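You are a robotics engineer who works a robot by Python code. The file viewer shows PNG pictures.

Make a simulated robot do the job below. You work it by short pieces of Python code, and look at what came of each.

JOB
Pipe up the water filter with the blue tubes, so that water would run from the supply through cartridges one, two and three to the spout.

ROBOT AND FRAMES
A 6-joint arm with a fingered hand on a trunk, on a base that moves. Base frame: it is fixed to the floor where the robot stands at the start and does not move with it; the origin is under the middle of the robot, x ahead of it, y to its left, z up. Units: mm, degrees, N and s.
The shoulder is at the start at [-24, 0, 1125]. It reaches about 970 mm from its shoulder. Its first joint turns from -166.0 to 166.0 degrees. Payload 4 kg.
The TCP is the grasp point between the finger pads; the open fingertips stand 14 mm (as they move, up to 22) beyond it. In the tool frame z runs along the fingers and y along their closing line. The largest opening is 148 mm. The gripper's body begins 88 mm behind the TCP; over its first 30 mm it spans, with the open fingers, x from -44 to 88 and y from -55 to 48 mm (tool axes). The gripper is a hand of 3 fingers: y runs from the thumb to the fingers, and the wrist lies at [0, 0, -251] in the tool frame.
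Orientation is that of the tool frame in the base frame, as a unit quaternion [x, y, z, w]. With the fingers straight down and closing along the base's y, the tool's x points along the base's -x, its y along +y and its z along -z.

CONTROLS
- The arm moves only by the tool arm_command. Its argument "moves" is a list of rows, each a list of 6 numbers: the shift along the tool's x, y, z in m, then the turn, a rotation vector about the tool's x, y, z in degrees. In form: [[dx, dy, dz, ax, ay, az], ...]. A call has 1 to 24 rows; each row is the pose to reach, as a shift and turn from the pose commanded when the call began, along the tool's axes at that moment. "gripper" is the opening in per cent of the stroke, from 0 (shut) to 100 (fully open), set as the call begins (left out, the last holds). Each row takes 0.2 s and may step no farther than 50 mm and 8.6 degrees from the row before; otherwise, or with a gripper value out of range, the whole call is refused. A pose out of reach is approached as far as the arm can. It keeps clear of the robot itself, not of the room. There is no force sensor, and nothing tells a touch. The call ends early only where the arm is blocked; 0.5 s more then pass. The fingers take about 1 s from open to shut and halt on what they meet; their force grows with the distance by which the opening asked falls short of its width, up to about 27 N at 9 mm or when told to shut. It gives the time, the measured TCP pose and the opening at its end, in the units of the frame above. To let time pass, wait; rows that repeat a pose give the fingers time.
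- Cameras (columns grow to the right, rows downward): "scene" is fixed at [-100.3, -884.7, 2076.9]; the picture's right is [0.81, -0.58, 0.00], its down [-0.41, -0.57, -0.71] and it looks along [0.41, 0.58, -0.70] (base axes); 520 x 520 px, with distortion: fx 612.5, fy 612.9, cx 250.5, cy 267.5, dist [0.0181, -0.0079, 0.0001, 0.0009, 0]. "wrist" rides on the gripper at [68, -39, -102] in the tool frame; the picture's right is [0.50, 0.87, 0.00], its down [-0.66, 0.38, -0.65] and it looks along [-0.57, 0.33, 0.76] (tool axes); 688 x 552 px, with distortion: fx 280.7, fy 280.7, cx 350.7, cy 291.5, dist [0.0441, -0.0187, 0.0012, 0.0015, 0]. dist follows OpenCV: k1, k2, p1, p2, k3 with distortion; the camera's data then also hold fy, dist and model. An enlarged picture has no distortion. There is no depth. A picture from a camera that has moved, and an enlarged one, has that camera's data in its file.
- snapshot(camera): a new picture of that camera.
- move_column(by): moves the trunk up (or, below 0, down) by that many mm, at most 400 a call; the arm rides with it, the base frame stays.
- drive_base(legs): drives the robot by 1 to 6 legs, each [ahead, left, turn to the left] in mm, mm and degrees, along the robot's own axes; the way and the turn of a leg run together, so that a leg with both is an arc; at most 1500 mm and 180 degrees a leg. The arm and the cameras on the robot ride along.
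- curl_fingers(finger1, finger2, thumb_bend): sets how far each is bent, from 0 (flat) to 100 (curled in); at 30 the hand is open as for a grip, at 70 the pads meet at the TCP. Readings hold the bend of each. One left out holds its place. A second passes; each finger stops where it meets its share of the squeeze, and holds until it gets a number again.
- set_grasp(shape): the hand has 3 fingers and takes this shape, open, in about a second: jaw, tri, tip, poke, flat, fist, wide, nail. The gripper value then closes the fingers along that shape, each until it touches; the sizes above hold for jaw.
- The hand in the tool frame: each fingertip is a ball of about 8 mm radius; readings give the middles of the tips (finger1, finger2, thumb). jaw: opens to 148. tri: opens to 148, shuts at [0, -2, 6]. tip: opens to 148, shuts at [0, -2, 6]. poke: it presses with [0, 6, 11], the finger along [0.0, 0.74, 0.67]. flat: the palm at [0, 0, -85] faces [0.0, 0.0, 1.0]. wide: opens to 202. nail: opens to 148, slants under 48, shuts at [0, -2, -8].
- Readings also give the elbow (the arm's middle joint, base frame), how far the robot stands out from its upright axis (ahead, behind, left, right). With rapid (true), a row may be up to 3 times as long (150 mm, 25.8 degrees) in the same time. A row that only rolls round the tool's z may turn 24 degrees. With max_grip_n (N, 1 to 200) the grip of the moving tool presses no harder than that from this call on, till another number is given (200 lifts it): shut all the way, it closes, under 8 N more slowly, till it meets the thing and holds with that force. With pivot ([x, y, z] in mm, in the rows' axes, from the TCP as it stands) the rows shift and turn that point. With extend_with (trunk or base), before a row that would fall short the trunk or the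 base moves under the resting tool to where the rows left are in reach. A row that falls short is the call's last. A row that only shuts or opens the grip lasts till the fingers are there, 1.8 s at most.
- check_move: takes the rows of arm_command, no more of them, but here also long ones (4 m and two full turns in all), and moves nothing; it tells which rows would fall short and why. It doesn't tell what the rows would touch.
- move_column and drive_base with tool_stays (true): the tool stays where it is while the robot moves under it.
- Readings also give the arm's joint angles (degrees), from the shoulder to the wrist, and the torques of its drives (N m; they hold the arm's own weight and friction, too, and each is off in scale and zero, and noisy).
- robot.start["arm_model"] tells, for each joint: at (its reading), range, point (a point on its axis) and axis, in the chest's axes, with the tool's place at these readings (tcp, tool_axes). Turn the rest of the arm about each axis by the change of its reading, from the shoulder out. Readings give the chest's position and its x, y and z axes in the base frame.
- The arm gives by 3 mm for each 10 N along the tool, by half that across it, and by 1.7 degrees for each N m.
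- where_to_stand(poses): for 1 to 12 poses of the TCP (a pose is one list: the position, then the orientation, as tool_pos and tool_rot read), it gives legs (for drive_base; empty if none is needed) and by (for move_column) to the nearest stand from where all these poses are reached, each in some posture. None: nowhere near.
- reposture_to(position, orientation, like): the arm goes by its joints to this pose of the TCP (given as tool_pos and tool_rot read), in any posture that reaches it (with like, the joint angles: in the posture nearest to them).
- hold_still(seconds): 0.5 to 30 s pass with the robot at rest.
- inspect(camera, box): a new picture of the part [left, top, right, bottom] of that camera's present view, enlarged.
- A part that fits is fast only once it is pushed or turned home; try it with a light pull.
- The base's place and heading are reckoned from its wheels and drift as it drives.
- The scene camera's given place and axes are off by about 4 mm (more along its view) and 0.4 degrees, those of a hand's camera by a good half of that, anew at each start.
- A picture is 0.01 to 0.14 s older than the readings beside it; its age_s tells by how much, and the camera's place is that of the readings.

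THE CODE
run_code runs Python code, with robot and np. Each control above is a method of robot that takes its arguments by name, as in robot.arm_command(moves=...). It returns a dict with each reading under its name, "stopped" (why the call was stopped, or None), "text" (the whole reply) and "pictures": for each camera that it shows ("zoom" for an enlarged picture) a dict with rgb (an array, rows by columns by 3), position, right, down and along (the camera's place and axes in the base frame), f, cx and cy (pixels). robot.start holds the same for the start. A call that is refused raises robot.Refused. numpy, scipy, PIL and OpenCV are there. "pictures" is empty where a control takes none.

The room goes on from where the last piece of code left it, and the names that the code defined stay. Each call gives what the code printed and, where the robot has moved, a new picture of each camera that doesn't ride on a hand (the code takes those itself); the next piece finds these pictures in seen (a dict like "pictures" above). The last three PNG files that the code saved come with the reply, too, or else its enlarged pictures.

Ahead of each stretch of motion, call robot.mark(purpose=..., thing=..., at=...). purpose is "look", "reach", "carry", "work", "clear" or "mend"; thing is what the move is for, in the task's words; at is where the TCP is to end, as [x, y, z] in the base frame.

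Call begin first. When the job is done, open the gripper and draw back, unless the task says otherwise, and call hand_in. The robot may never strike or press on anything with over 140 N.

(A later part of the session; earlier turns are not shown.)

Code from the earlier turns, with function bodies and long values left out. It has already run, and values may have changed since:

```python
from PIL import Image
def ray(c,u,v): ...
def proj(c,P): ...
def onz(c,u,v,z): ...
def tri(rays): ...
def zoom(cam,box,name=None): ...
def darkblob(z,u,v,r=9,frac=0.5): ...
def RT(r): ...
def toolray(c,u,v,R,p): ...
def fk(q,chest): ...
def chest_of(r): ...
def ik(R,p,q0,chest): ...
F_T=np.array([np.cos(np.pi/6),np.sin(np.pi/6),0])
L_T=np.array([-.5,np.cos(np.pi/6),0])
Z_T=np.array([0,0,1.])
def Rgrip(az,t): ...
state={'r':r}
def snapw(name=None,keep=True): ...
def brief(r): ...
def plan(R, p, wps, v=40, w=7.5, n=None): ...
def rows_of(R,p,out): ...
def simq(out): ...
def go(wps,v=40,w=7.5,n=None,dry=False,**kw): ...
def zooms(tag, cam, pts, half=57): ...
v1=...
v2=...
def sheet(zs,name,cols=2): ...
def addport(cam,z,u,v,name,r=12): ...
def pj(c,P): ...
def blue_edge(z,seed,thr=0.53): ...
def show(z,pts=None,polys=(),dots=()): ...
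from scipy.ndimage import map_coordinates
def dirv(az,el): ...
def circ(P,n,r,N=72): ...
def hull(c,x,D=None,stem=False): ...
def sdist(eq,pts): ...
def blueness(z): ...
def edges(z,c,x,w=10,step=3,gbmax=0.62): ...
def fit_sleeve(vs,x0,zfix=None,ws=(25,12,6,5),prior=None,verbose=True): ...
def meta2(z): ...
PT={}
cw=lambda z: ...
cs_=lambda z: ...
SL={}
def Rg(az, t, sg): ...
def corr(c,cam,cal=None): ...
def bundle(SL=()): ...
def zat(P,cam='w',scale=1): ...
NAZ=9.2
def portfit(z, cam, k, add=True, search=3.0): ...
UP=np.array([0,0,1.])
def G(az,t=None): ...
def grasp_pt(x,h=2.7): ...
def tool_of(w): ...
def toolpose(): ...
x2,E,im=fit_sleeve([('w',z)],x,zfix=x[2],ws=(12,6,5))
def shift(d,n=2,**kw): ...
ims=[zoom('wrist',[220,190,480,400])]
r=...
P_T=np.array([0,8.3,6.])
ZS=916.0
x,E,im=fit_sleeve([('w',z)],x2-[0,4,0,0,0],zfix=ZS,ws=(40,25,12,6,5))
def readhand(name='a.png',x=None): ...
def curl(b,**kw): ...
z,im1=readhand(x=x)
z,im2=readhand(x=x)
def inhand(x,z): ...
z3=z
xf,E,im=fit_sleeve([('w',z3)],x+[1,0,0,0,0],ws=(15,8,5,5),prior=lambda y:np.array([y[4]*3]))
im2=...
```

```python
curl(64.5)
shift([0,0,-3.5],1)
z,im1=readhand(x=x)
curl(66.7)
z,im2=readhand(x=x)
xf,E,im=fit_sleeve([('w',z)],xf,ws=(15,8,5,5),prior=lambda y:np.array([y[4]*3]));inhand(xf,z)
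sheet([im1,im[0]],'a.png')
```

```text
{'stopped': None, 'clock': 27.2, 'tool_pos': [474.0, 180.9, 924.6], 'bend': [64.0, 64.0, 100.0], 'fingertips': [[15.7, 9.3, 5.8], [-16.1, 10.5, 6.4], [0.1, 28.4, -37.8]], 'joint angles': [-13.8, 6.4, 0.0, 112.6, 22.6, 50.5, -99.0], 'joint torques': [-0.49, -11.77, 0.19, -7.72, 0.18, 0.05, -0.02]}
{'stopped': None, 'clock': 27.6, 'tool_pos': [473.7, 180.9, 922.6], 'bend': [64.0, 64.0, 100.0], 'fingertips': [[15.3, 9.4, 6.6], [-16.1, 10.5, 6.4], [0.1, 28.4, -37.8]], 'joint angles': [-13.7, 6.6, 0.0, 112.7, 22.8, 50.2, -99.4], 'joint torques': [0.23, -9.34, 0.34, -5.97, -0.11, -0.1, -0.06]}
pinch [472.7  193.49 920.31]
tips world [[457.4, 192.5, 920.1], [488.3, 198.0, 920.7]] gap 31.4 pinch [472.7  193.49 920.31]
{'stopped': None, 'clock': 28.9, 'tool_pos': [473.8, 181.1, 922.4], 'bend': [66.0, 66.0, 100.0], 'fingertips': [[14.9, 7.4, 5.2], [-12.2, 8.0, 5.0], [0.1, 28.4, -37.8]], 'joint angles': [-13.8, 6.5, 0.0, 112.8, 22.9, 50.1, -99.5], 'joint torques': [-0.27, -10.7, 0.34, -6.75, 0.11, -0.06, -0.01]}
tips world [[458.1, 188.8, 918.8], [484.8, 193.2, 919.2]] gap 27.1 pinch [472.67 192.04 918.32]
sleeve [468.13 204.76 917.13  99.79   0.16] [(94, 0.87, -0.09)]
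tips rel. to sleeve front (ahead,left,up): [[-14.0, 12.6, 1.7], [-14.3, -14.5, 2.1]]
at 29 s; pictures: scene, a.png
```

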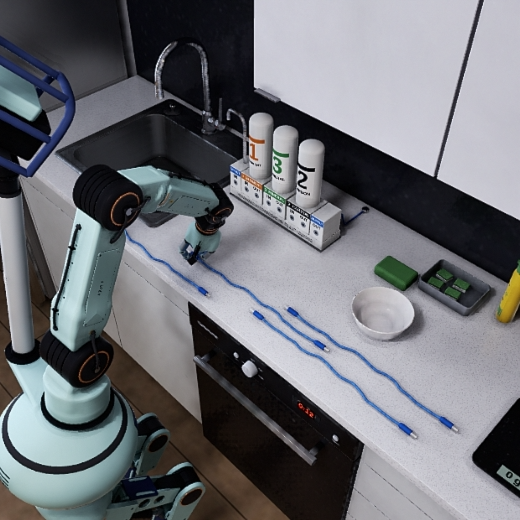

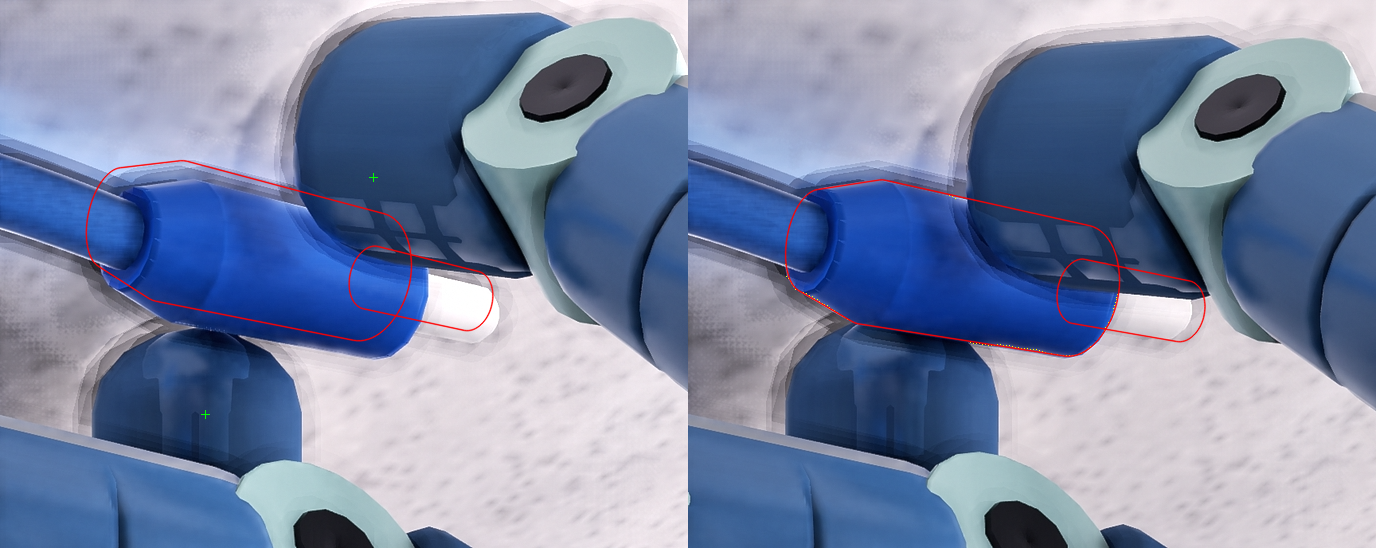

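```python
robot.mark(purpose='carry',thing='blue tube',at=[700,204,968])
def hand_fit(xprev_tool,ws=(15,8,5,5),prior=None):
    z=zoom('wrist',[310,220,440,324]);R,p=tool_of(z);P=R@xprev_tool[0]+p;n=R@xprev_tool[1]
    x0=np.r_[P,np.degrees(np.arctan2(n[1],n[0])),np.degrees(np.arcsin(n[2]))]
    xf,E,im=fit_sleeve([('w',z)],x0,ws=ws,prior=(lambda y:(y-x0)*[.5,.5,.5,.5,.5]) if prior is None else prior)
    return xf,inhand(xf,z),im[0],z
H=inhand(xf,z)
shift([0,0,22],4)
z,im1=readhand()
try:
    xf,H2,im2,z=hand_fit(H);print(H,H2)
except Exception as e: print(e);im2=im1
sheet([im1,im2],'a.png')
```

```text
tips rel. to sleeve front (ahead,left,up): [[-14.0, 12.6, 1.7], [-14.3, -14.5, 2.1]]
{'stopped': None, 'clock': 30.2, 'tool_pos': [472.9, 181.8, 943.4], 'bend': [66.0, 66.0, 100.0], 'fingertips': [[13.1, 7.7, 5.9], [-13.2, 8.2, 6.1], [-0.3, 27.5, -38.1]], 'joint angles': [-14.0, 4.7, 0.0, 111.5, 21.7, 52.7, -97.0], 'joint torques': [-0.98, -11.04, 0.46, -7.72, 0.35, -0.05, -0.04]}
pinch [471.79 192.13 939.97]
tips world [[458.9, 189.8, 939.9], [484.9, 193.8, 939.8]] gap 26.3 pinch [471.79 192.13 939.97]
sleeve [467.39 204.9  938.78  99.15   0.12] []
tips rel. to sleeve front (ahead,left,up): [[-13.5, 10.8, 1.1], [-13.7, -15.5, 1.1]]
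(array([ 2.67, 20.31, 11.68]), array([0.03, 0.94, 0.34])) (array([ 2.67, 20.31, 11.68]), array([0.03, 0.94, 0.34]))
at 30 s; pictures: scene, a.png
```

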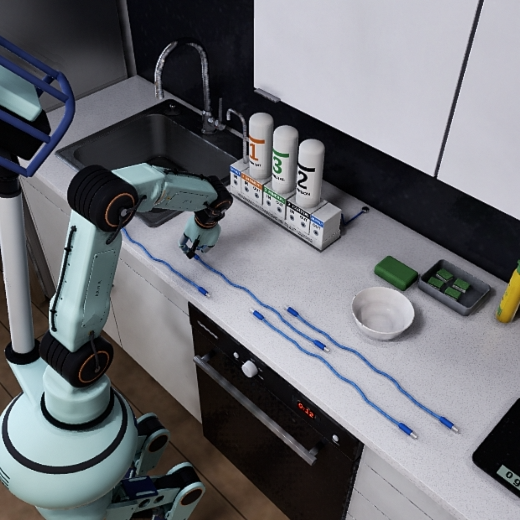

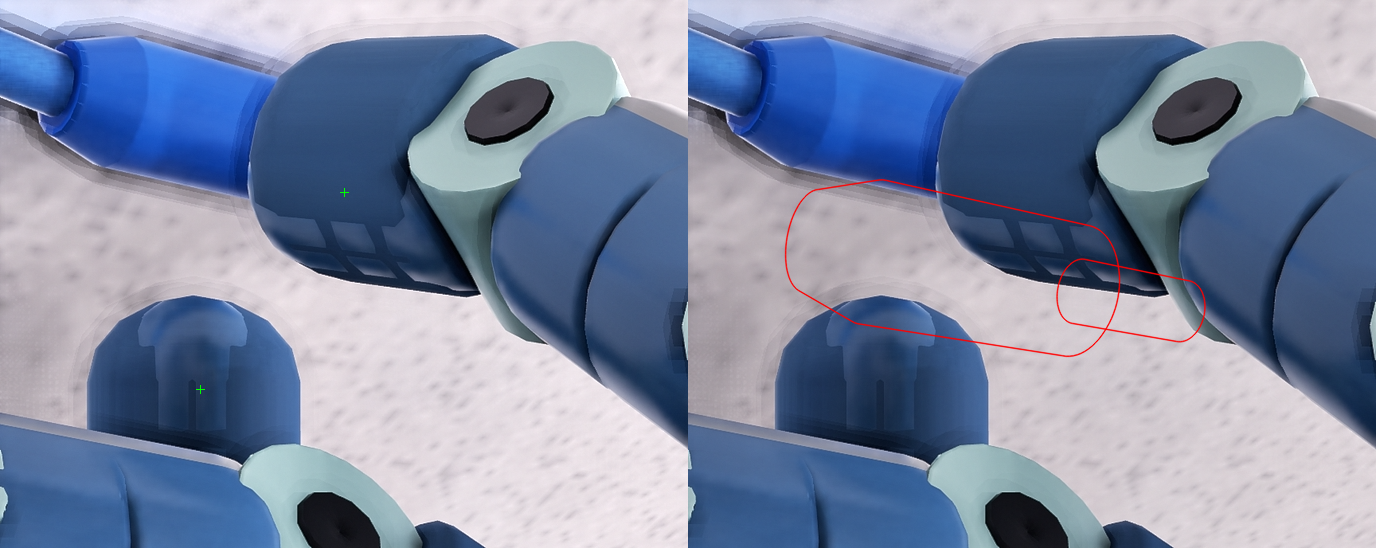

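```python
robot.mark(purpose='mend',thing='blue tube',at=[472,192,920])
curl(63)
z=zat(np.array([470,193,916.]));x,E,im=fit_sleeve([('w',z)],[469.6,206.6,916,99,0],zfix=ZS,ws=(40,25,12,6,5))
xfree,_,_=fit_sleeve([('w',z)],x,ws=(6,5),prior=lambda y:np.array([y[4]*3]))
R,p=toolpose();d=grasp_pt(x,0)-(p+R@P_T);print(d);d[2]=-22
shift(d,3)
z,im1=readhand(x=x)
curl(67)
xf,E,im2=fit_sleeve([('w',zoom('wrist',[310,220,440,324]))],x,ws=(25,15,8,5,5),prior=lambda y:np.array([y[4]*3]));z,_=readhand();H=inhand(xf,z)
sheet([im[0],im1,im2[0]],'a.png')
```

```text
{'stopped': None, 'clock': 31.2, 'tool_pos': [472.9, 182.0, 943.0], 'bend': [63.0, 63.0, 100.0], 'fingertips': [[17.4, 9.7, 4.9], [-17.8, 10.7, 6.3], [-0.3, 27.5, -38.1]], 'joint angles': [-14.0, 4.7, 0.0, 111.5, 21.8, 52.7, -97.1], 'joint torques': [-0.38, -11.22, 0.53, -8.23, 0.23, 0.06, -0.07]}
sleeve [468.62 205.85 916.    99.34   0.05] [(196, 1.03, -0.04)]
sleeve [468.4  206.03 916.27 100.82   2.34] [(197, 0.71, -0.04)]
[ -0.76  -1.23 -23.57]
{'stopped': None, 'clock': 32.2, 'tool_pos': [471.8, 179.6, 921.8], 'bend': [63.0, 63.0, 100.0], 'fingertips': [[18.0, 10.7, 5.4], [-17.8, 10.7, 6.3], [0.3, 28.4, -38.1]], 'joint angles': [-13.6, 6.2, 0.0, 113.3, 23.0, 49.7, -99.3], 'joint torques': [0.16, -10.21, 0.27, -5.45, -0.24, -0.03, -0.11]}
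pinch [470.53 191.45 917.53]
tips world [[452.4, 191.1, 918.9], [487.9, 196.2, 918.1]] gap 35.8 pinch [470.53 191.45 917.53]
{'stopped': None, 'clock': 33.5, 'tool_pos': [473.5, 180.1, 922.9], 'bend': [64.0, 67.0, 100.0], 'fingertips': [[17.1, 8.9, 5.8], [-10.9, 8.5, 6.7], [0.3, 28.4, -38.1]], 'joint angles': [-13.6, 6.1, 0.0, 113.3, 23.2, 49.7, -99.4], 'joint torques': [-0.3, -8.31, 0.02, -2.24, -1.02, 0.52, -0.03]}
sleeve [465.59 203.78 917.96 100.77   0.46] [(121, 0.76, -0.11)]
tips world [[455.6, 188.9, 921.8], [483.3, 192.6, 921.1]] gap 28.0 pinch [472.6  190.73 921.58]
tips rel. to sleeve front (ahead,left,up): [[-12.7, 12.6, 4.0], [-14.3, -15.4, 3.2]]
at 34 s; pictures: scene, a.png
```

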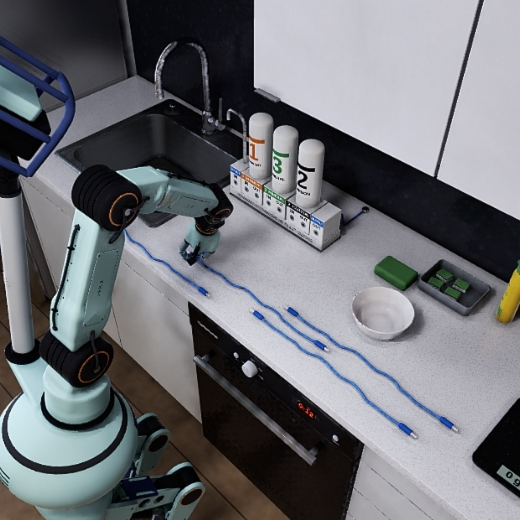

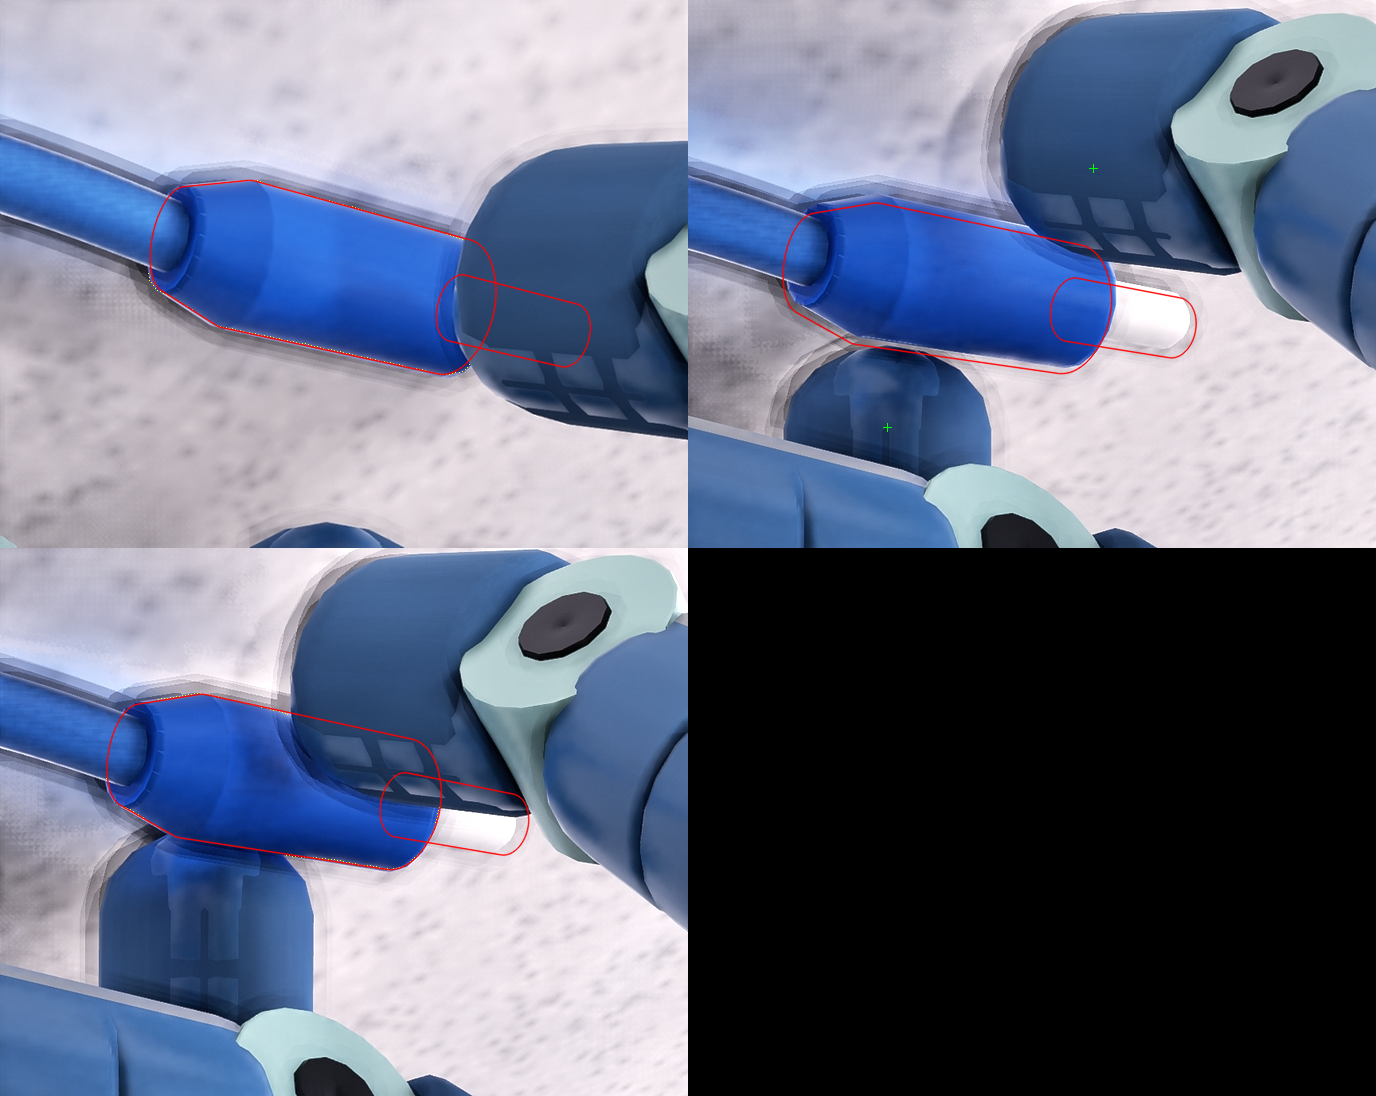

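```python
shift([0,0,3],3)
z,im1=readhand()
xf,H2,im2,z=hand_fit(H,ws=(25,15,8,5,5));print(H,H2)
sheet([im1,im2],'a.png')
```

```text
{'stopped': None, 'clock': 34.7, 'tool_pos': [473.5, 180.1, 924.5], 'bend': [67.0, 66.0, 100.0], 'fingertips': [[11.8, 6.8, 5.9], [-13.6, 6.4, 6.8], [-0.3, 27.6, -37.9]], 'joint angles': [-13.7, 6.0, 0.0, 113.1, 22.9, 50.0, -98.9], 'joint torques': [-0.08, -9.39, 0.26, -5.5, -0.3, 0.26, -0.04]}
pinch [471.49 192.98 921.27]
tips world [[460.1, 190.1, 920.8], [485.3, 193.4, 920.0]] gap 25.4 pinch [471.63 193.07 921.29]
sleeve [466.69 205.76 916.3  100.74   2.35] [(129, 0.98, -0.03)]
tips rel. to sleeve front (ahead,left,up): [[-14.0, 9.4, 5.1], [-15.5, -16.0, 4.3]]
(array([ 5.21, 20.09, 14.16]), array([0.05, 0.94, 0.34])) (array([ 3.26, 18.99, 15.25]), array([0.06, 0.95, 0.31]))
at 35 s; pictures: scene, a.png
```

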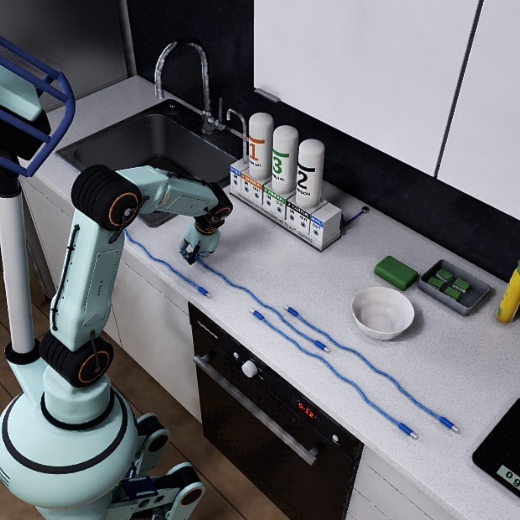

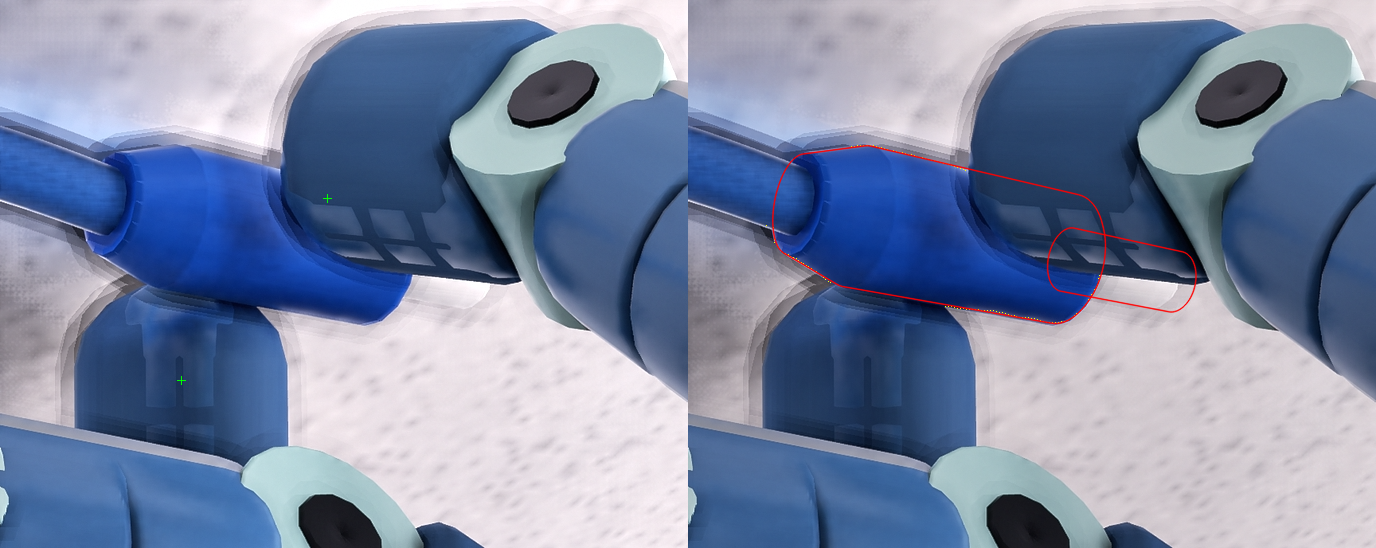

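```python
shift([0,0,18],5)
z,im1=readhand()
try:
    xf,H2,im2,z=hand_fit(H2,ws=(25,15,8,5,5));print(H2)
except Exception as e: print(e);im2=im1
sheet([im1,im2],'a.png')
```

```text
{'stopped': None, 'clock': 36.4, 'tool_pos': [472.6, 179.6, 941.5], 'bend': [68.0, 70.0, 100.0], 'fingertips': [[11.2, 6.6, 6.2], [-7.1, -0.8, 7.3], [-0.3, 27.6, -37.9]], 'joint angles': [-13.9, 4.5, 0.0, 112.2, 21.9, 52.3, -97.4], 'joint torques': [-0.48, -11.17, 0.32, -8.02, 0.35, 0.04, -0.04]}
pinch [470.67 191.83 936.78]
tips world [[459.8, 188.8, 936.0], [478.8, 184.7, 932.5]] gap 19.8 pinch [470.67 191.83 936.78]
sleeve [464.74 200.24 930.46  92.06   4.45] [(25, 1.76, -0.03)]
tips rel. to sleeve front (ahead,left,up): [[-10.8, 5.4, 6.4], [-15.8, -13.5, 3.2]]
(array([ 4.78, 14.72, 15.05]), array([-0.1 ,  0.96,  0.27]))
at 36 s; pictures: scene, a.png
```

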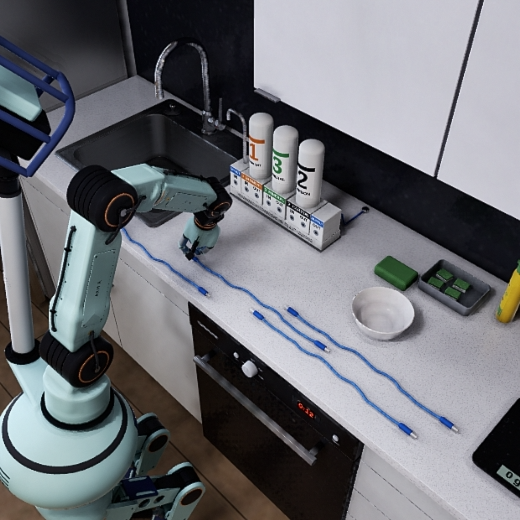

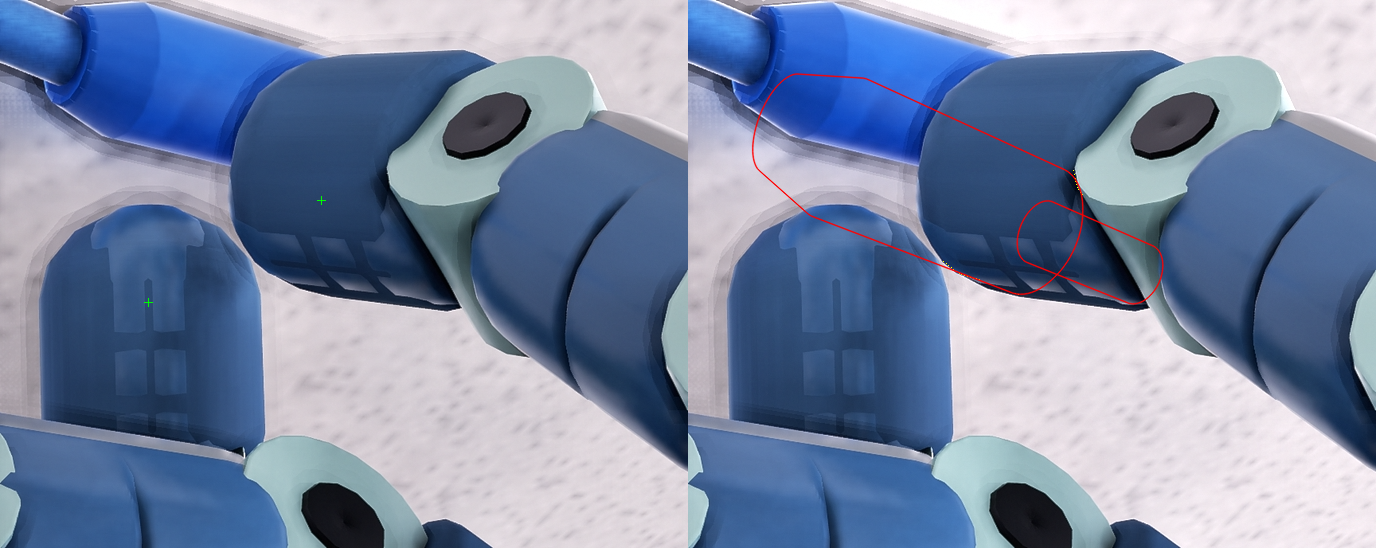

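```python
ims=[zoom('wrist',[220,190,480,400])]
for i in range(2):
    r=robot.hold_still(seconds=0.5);state['r']=r;brief(r);ims.append(zoom('wrist',[220,190,480,400]))
sheet(ims,'a.png')
```

```text
{'stopped': None, 'clock': 36.9, 'tool_pos': [472.6, 179.7, 941.2], 'bend': [67.0, 70.0, 100.0], 'fingertips': [[11.2, 6.6, 6.2], [-7.1, -0.8, 7.3], [0.6, 27.9, -40.3]], 'joint angles': [-13.9, 4.5, 0.0, 112.2, 21.9, 52.3, -97.4], 'joint torques': [-0.58, -10.94, 0.23, -8.11, 0.22, 0.0, -0.06]}
{'stopped': None, 'clock': 37.4, 'tool_pos': [472.6, 179.7, 941.2], 'bend': [67.0, 70.0, 100.0], 'fingertips': [[11.2, 6.6, 6.2], [-7.1, -0.8, 7.3], [-0.1, 28.3, -39.4]], 'joint angles': [-13.9, 4.5, 0.0, 112.2, 21.9, 52.3, -97.4], 'joint torques': [-0.49, -11.31, -0.01, -7.93, 0.21, 0.09, -0.02]}
at 37 s; pictures: scene, a.png
```

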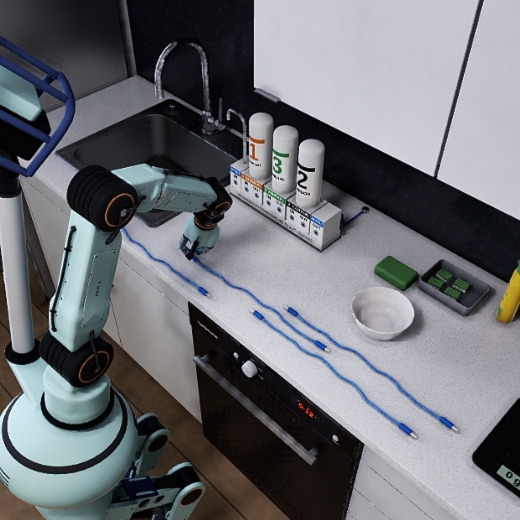

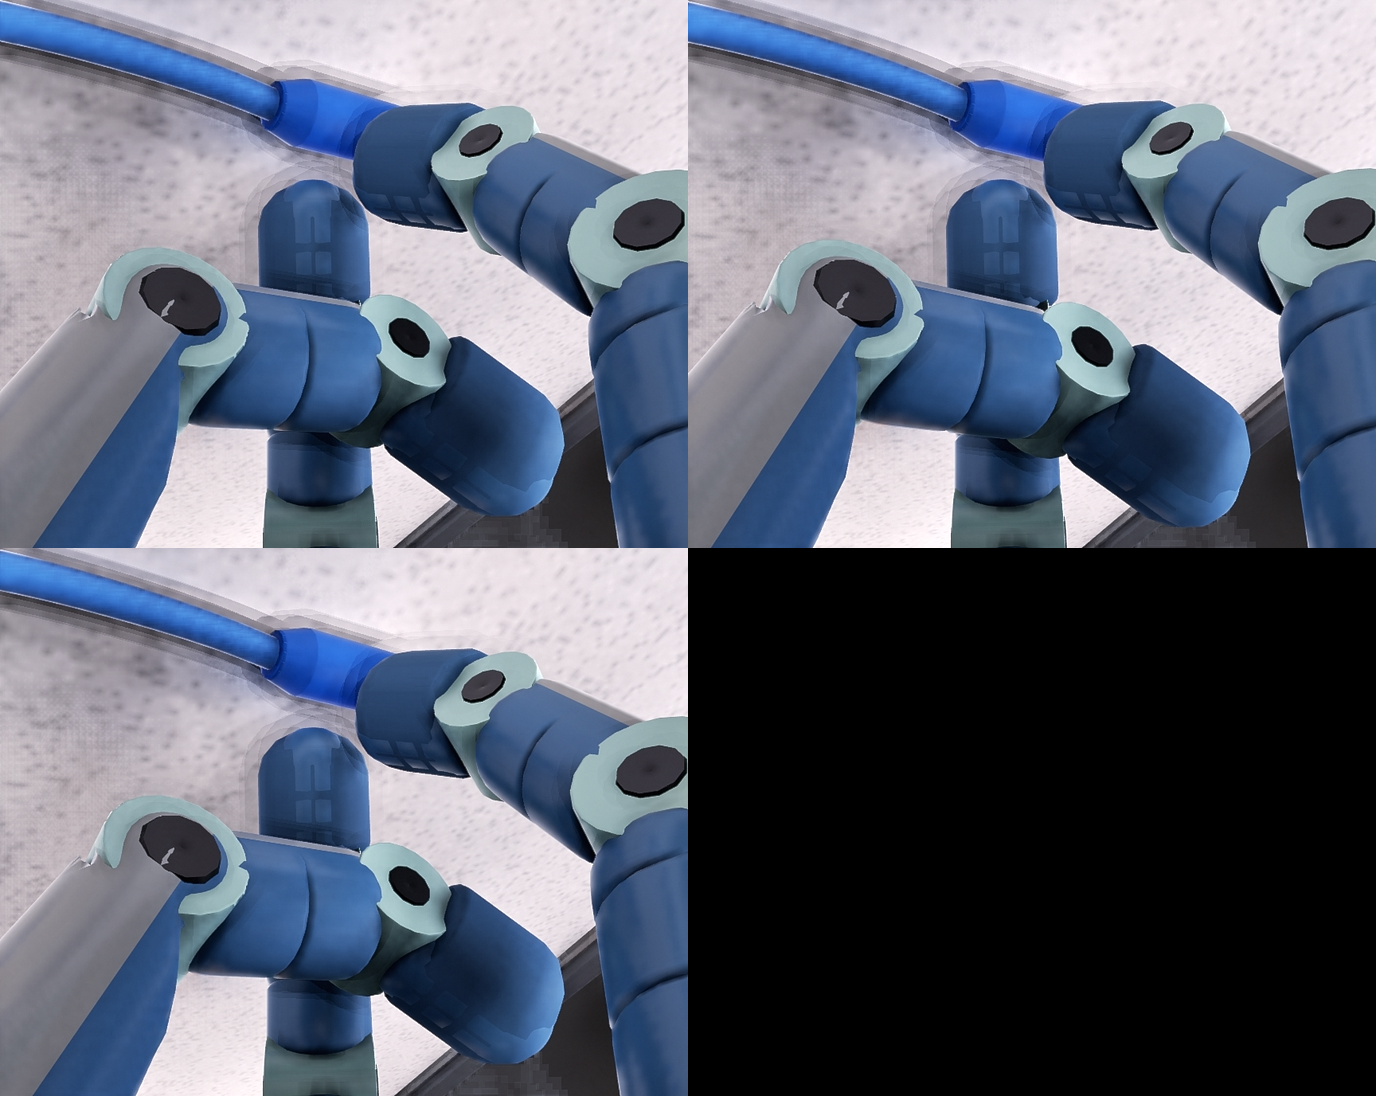

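```python
z=zat(np.array([470,193,916.]));x,E,im=fit_sleeve([('w',z)],[468.6,205.8,916,99,0],zfix=ZS,ws=(40,25,12,6,5))
def GA(az,t=0,fw=180):   # fw: direction in the tool's xy plane that points along the stem
    n=dirv(az,0);s,c=np.sin(np.radians(t)),np.cos(np.radians(t))
    zz=s*n-c*UP;f=c*n+s*UP;ft=dirv(fw,0)
    return np.c_[f,np.cross(zz,f),zz]@np.c_[ft,np.cross(Z_T,ft),Z_T].T
P_T=np.array([0,0,0.])
tgt=x[:3]-45*dirv(x[3],0)+UP*55
go([(GA(x[3]),tgt)],dry=True);sheet(im,'a.png',1)
```

```text
sleeve [474.11 210.18 916.    62.47  -0.01] [(50, 1.77, 0.07)]
10 rows; q min [ -26.    1.    0.  109.   -6.   53. -124.    0.] max [-15.   5.   0. 112.  20.  60. -98.   0.] end [ -26.    1.    0.  109.   -6.   60. -124.    0.]
every row is in reach
fingertips at the last pose, as now bent (base frame): [[442.0, 162.0, 967.0], [458.0, 174.0, 966.0], [429.0, 181.0, 1012.0]]
at 37 s; pictures: scene, a.png
```

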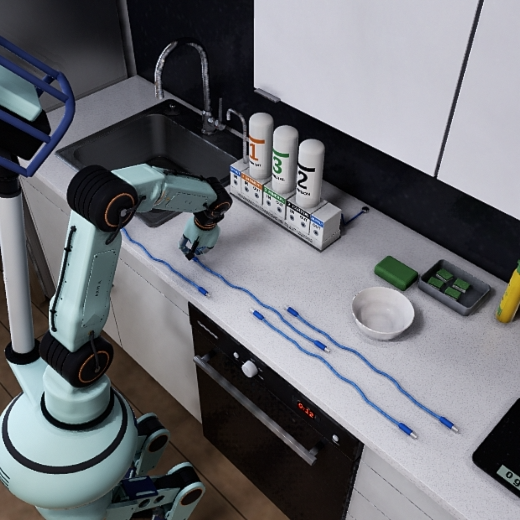

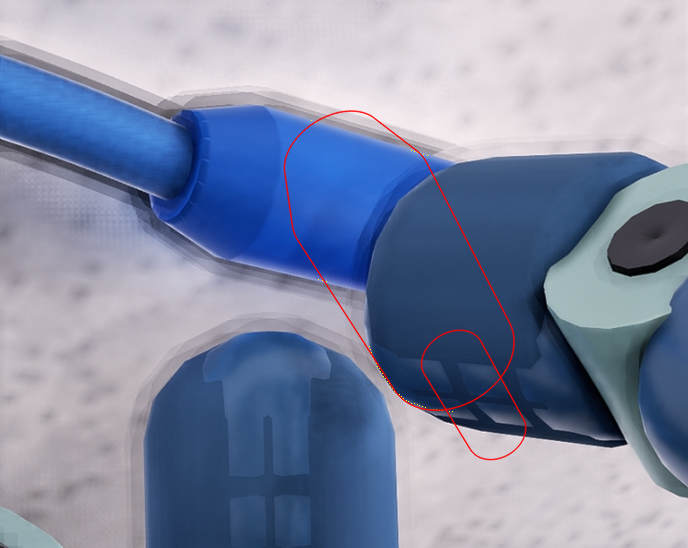

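```python
x=np.array([468,206,916,97,0.])
tgt=x[:3]-45*dirv(x[3],0)+UP*55
robot.mark(purpose='mend',thing='blue tube',at=[473,161,916])
go([(GA(x[3]),tgt)])
r=robot.set_grasp(shape='nail');state['r']=r;brief(r)
w=snapw('a.png')
z=zat(x[:3]-12*dirv(x[3],0));x,E,im=fit_sleeve([('w',z)],x,zfix=ZS,ws=(25,12,6,5));sheet(im,'b.png',1)
```

```text
{'stopped': None, 'clock': 40.9, 'tool_pos': [474.1, 158.8, 972.2], 'bend': [67.0, 70.0, 100.0], 'fingertips': [[11.2, 6.6, 6.2], [-7.1, -0.8, 7.3], [0.0, 27.1, -39.4]], 'joint angles': [-23.5, 3.3, 0.0, 105.9, -5.0, 60.7, -161.8], 'joint torques': [-0.91, -11.12, 0.29, -8.18, -0.19, -0.06, 0.01]}
pinch [472.33 160.05 973.02] rot err [0.   0.23 0.44]
{'stopped': None, 'clock': 41.8, 'tool_pos': [474.0, 158.8, 972.1], 'bend': [31.0, 31.0, 31.0], 'fingertips': [[69.9, 41.0, 7.1], [-70.8, 39.9, 7.1], [-0.4, -78.4, 7.4]], 'joint angles': [-23.5, 3.3, 0.0, 105.9, -5.0, 60.7, -161.7], 'joint torques': [-1.02, -11.47, 0.13, -8.68, -0.26, -0.12, -0.07]}
sleeve [461.82 202.41 916.    98.77   0.03] [(141, 1.1, 0.2)]
at 42 s; pictures: scene, a.png, b.png
```

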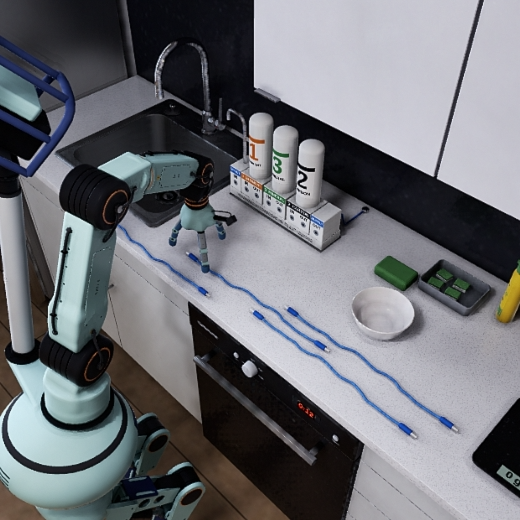

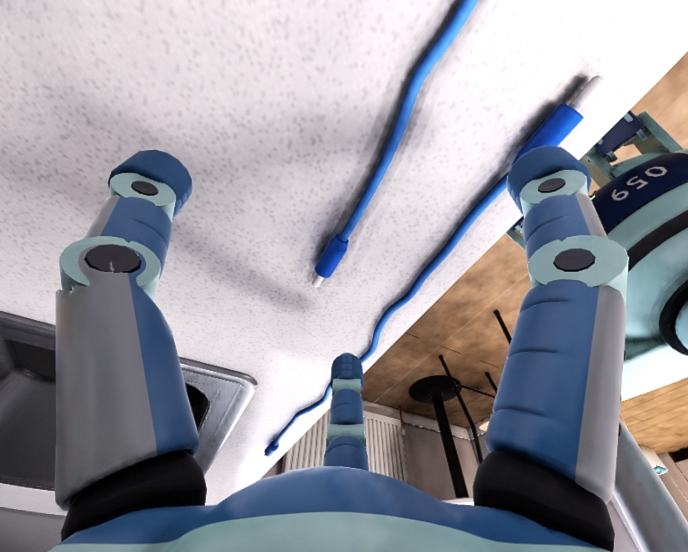

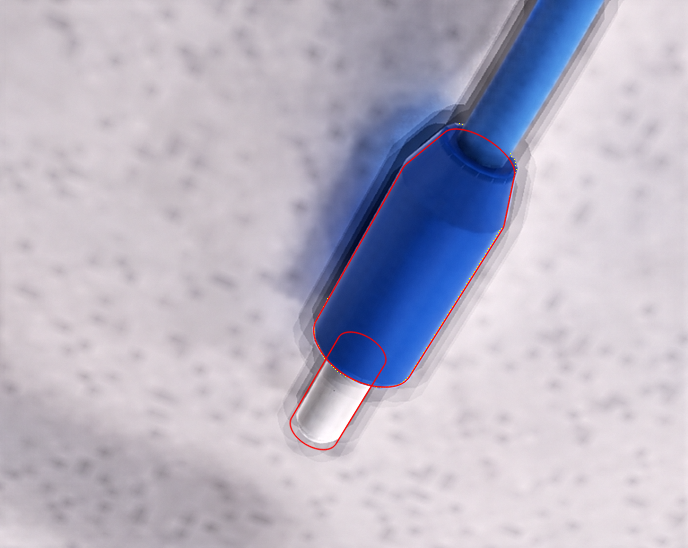

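```python
BL_now=x.copy()
s_=SL['A_R'];z=zat(s_['x'][:3]-8*dirv(s_['x'][3],0));xa,E,im=fit_sleeve([('w',z)],s_['x'],zfix=ZS,ws=(40,25,12,6,5));print(s_['x']);ims=im
s2=SL['A_L'];z2_=zat(s2['x'][:3]);xb,E2,im=fit_sleeve([('w',z2_)],s2['x'],zfix=ZS,ws=(12,6,5));print(s2['x']);ims+=im
zs=zat(x[:3],'s');xs,Es,im=fit_sleeve([('s',zs)],x,zfix=ZS,ws=(25,12,6,5));ims+=im
sheet(ims,'a.png')
```

```text
sleeve [420.47  51.15 916.   -81.37   0.  ] [(131, 1.01, 0.33)]
[420.46  53.32 915.92 -80.66   0.01]
sleeve [342.91 520.78 916.    99.73   0.  ] [(28, 0.93, -0.18)]
[343.48 518.4  915.93 100.04   0.19]
sleeve [461.31 202.87 916.    99.23   0.  ] [(105, 0.39, 0.04)]
at 42 s; pictures: a.png
```

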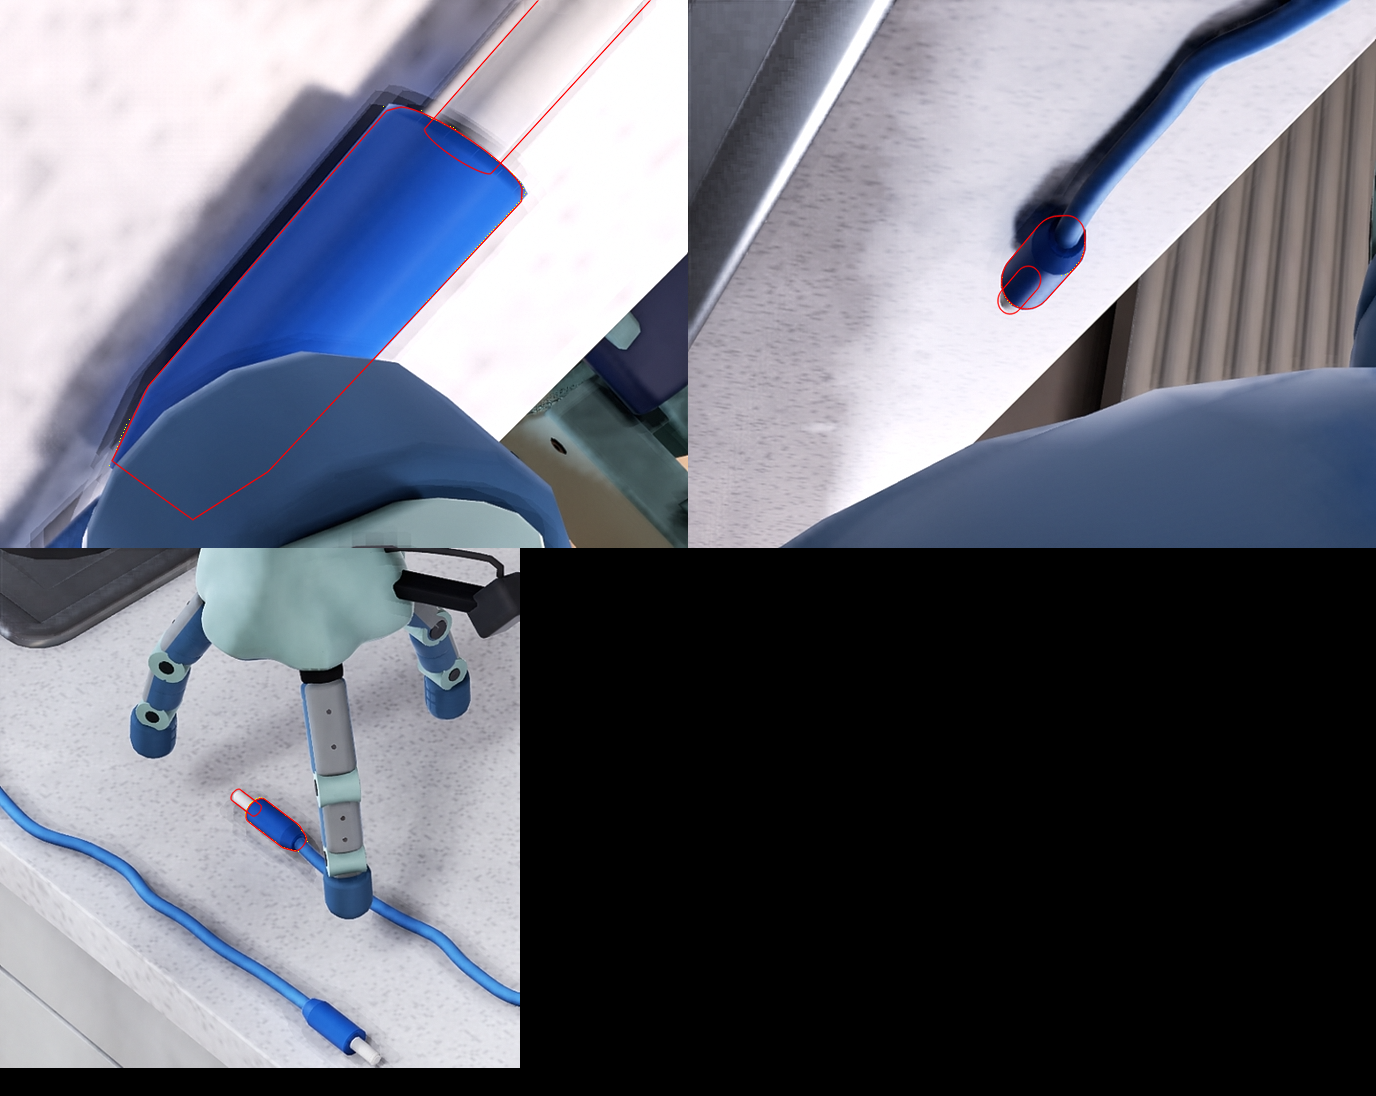

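```python
SL['A_R']['v'].append(('w',z));SL['A_R']['e'].append(E[0])
x=(BL_now+xs)/2
tgt=x[:3]-45*dirv(x[3],0)+UP*30
go([(GA(x[3]),tgt)],n=7,gripper=16)
print(state['r']['opening'])
w=snapw('a.png');zs=zat(tgt+UP*30,'s');Image.fromarray(zs['rgb']).save('b.png')
zw=zoom('wrist',[130,170,530,490],'c.png')
```

```text
{'stopped': None, 'clock': 43.7, 'tool_pos': [470.3, 157.1, 948.0], 'bend': [67.0, 67.0, 44.0], 'fingertips': [[19.7, 11.6, -7.9], [-20.0, 11.8, -8.6], [0.0, -31.9, -7.0]], 'joint angles': [-23.4, 4.2, 0.0, 109.4, -5.7, 56.1, -162.6], 'joint torques': [-0.61, -11.36, 0.5, -8.57, -0.28, -0.14, -0.02]}
pinch [468.68 159.59 946.09] rot err [-0.33 -0.2  -0.08]
44.5
at 44 s; pictures: scene, a.png, b.png, c.png
```

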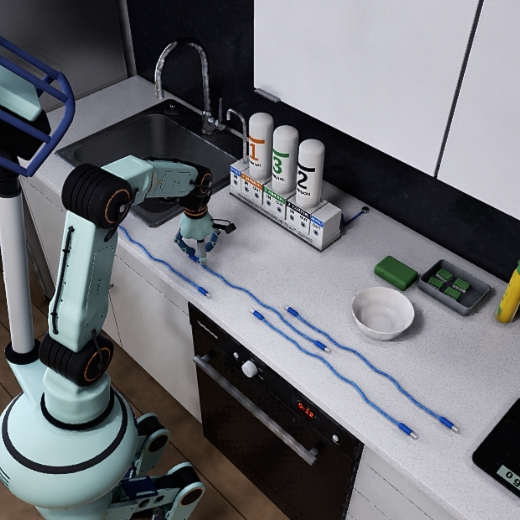

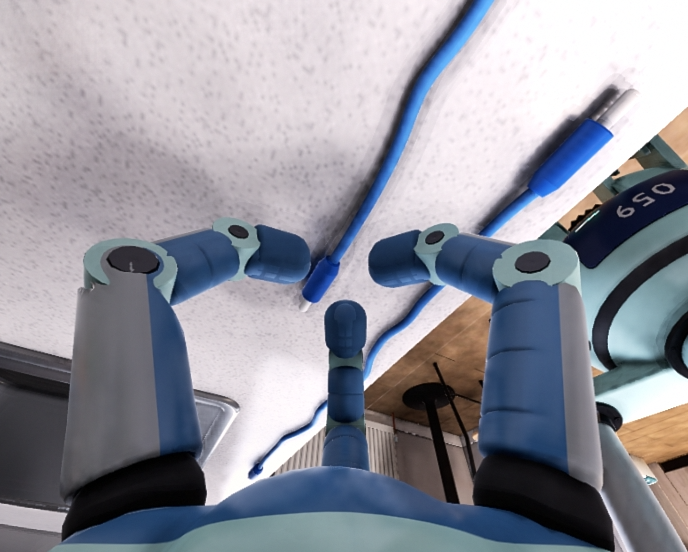

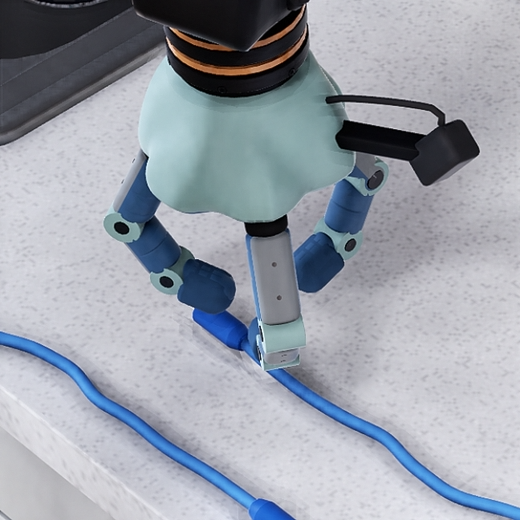

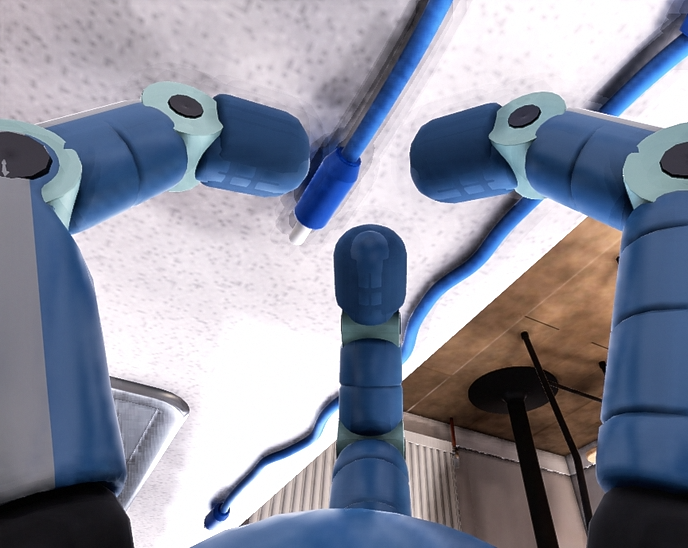

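```python
R,p=tool_of(zw);wc=corr(meta2(zw),'w')
for u,v in [(8,160),(185,106)]:
    o,d=toolray(wc,u,v,R,p);print('thumb',o+d*(9.5-o[0])/d[0])
for u,v in [(686,160),(522,117)]:
    o,d=toolray(wc,u,v,R,p);P=o+d*(-9.5-o@L_T)/(d@L_T);print('f1',P@F_T,P[2])
print(pj(wc,np.array(state['r']['fingertips'])@R.T+p))
# block top, cartridge setback
n=dirv(NAZ,0);c=corr(meta2(v2[3])|{'ep':0},'w')
def onface(c,u,v):
    o,d=ray(c,u,v);return o+d*((PT['spout']-o)@n)/(d@n)
print(onface(c,1321-688,793-548),onface(c,1172-688,962-548),onface(c,963-688,652-548),PT['spout'])
c=corr(meta2(v1[0])|{'ep':0},'w');zt=onface(corr(meta2(v2[3])|{'ep':0},'w'),1321-688,793-548)[2]
P=onz(c,258,437,zt);print('cartridge front',P,(P-PT['spout'])@n)
```

```text
thumb [  9.5  -63.69 -45.45]
thumb [  9.5  -47.6  -15.51]
f1 60.197941234328724 -43.01985112890435
f1 41.575450211630155 -14.60996619469826
[[453.79 168.09]
 [372.47 268.14]
 [251.8  149.58]]
[ 708.58  368.3  1015.88] [ 715.79  323.79 1015.21] [708.72 367.42 941.76] [712.13 346.38 965.2 ]
cartridge front [ 727.73  279.67 1015.88] 4.730081903039097
at 44 s; pictures: none, as the robot has not moved
```

```python
def trace(z,cam,x,ss=(34,40,47,54,62,72),half=14):
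    c=corr(meta2(z),cam);bl=blueness(z);n=dirv(x[3],0);l=np.cross(UP,n);out=[];off=0
    for s in ss:
        h=ZS-3.2*np.clip((s-30)/60,0,1)**1.5;t=off+np.arange(-half,half,.1)
        P=np.array(x[:3])-s*n+np.outer(t,l);P[:,2]=h;q=pj(c,P);b=map_coordinates(bl,[q[:,1],q[:,0]],order=1)>.36
        from scipy.ndimage import label
        lab,k=label(b);best=None
        for i in range(1,k+1):
            tt=t[lab==i]
            if 5<tt[-1]-tt[0]<10 and (best is None or abs(tt.mean()-off)<abs(best[0]-off)): best=(tt.mean(),tt[-1]-tt[0])
        if best: off=best[0];out.append((s,round(off,1),round(best[1],1)))
    return out
z=zat(x[:3]-35*dirv(x[3],0),scale=1.6);xx,E,im=fit_sleeve([('w',z)],x,zfix=ZS,ws=(12,6,5));print(trace(z,'w',xx))
LOG=[]
def avgpose():
    R,p=toolpose();return R,(p+np.array(state['r']['tool_pos']))/2
R,p=avgpose();print(p)
sheet(im,'a.png',1)
```

```text
sleeve [463.04 203.17 916.    98.76   0.02] [(100, 0.77, 0.07)]
[(34, np.float64(0.1), np.float64(5.8)), (40, np.float64(0.2), np.float64(5.8)), (47, np.float64(0.2), np.float64(5.8)), (54, np.float64(0.1), np.float64(5.8)), (62, np.float64(-0.1), np.float64(5.7)), (72, np.float64(-0.5), np.float64(5.8))]
[469.5  158.35 947.05]
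at 44 s; pictures: a.png
```

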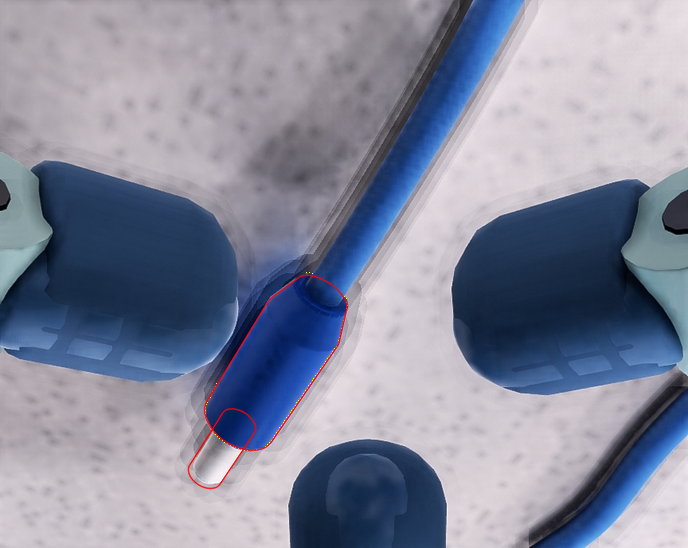

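```python
R,p=toolpose();Rn=GA(xx[3]);tgt=xx[:3]-47*dirv(xx[3],0)+4.5*Rn[:,1];tgt[2]=p[2]-33.5
go([(Rn,tgt)],v=10)
z=zoom('wrist',[250,200,430,344],'a.png');zs=zat(tgt+UP*30,'s');Image.fromarray(zs['rgb']).save('b.png')
```

```text
{'stopped': None, 'clock': 45.6, 'tool_pos': [467.1, 154.5, 912.2], 'bend': [69.0, 69.0, 57.0], 'fingertips': [[17.1, 9.8, -8.4], [-17.0, 10.3, -8.2], [-0.4, -19.5, -8.1]], 'joint angles': [-22.3, 6.3, 0.0, 112.7, -5.0, 50.5, -163.7], 'joint torques': [-0.75, -11.94, 0.21, -8.29, -0.33, -0.11, -0.04]}
pinch [466.19 154.15 911.87] rot err [ 0.23 -0.01  0.21]
at 46 s; pictures: scene, a.png, b.png
```

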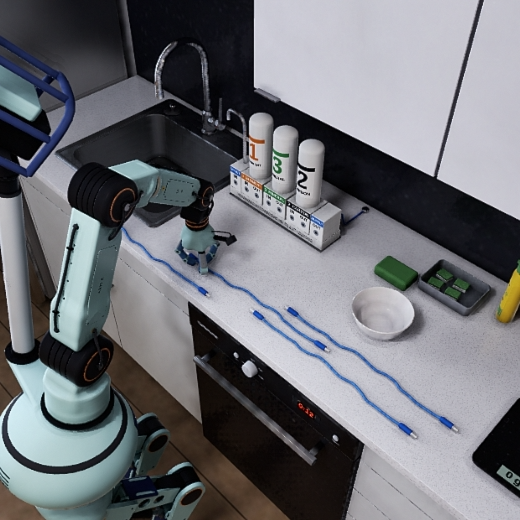

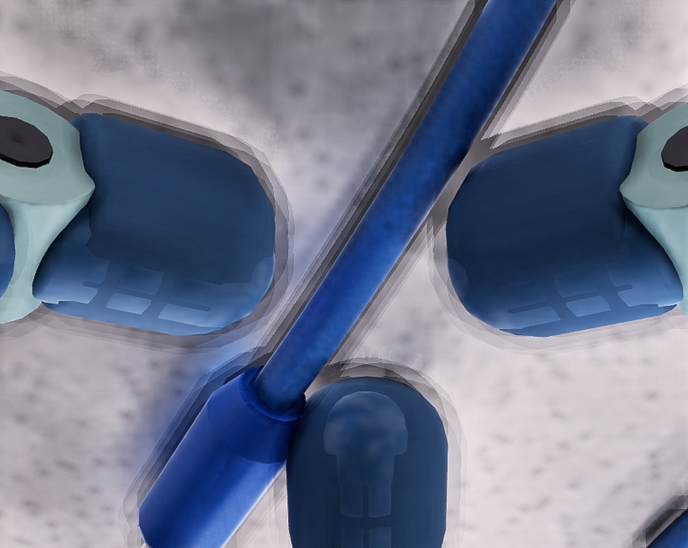

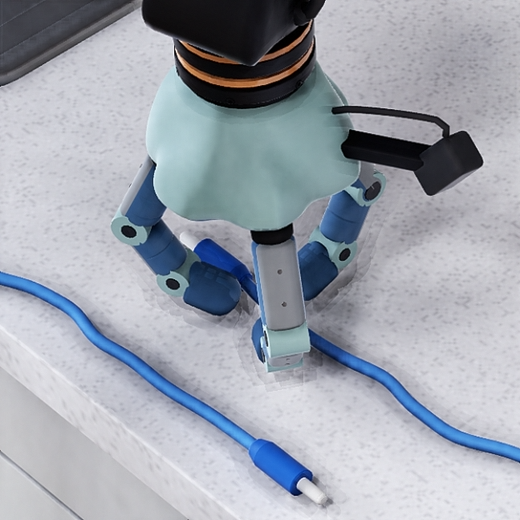

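```python
shift([0,0,-2.2],2)
z=zoom('wrist',[250,200,430,344],'a.png')
```

```text
{'stopped': None, 'clock': 46.3, 'tool_pos': [468.2, 155.1, 909.9], 'bend': [69.0, 69.0, 57.0], 'fingertips': [[17.1, 9.8, -8.4], [-17.0, 10.3, -8.2], [-0.4, -19.5, -8.1]], 'joint angles': [-22.3, 6.5, 0.0, 112.9, -5.0, 50.1, -163.6], 'joint torques': [-0.79, -11.66, 0.24, -7.56, -0.31, -0.1, 0.0]}
pinch [467.21 155.76 909.5 ]
at 46 s; pictures: scene, a.png
```

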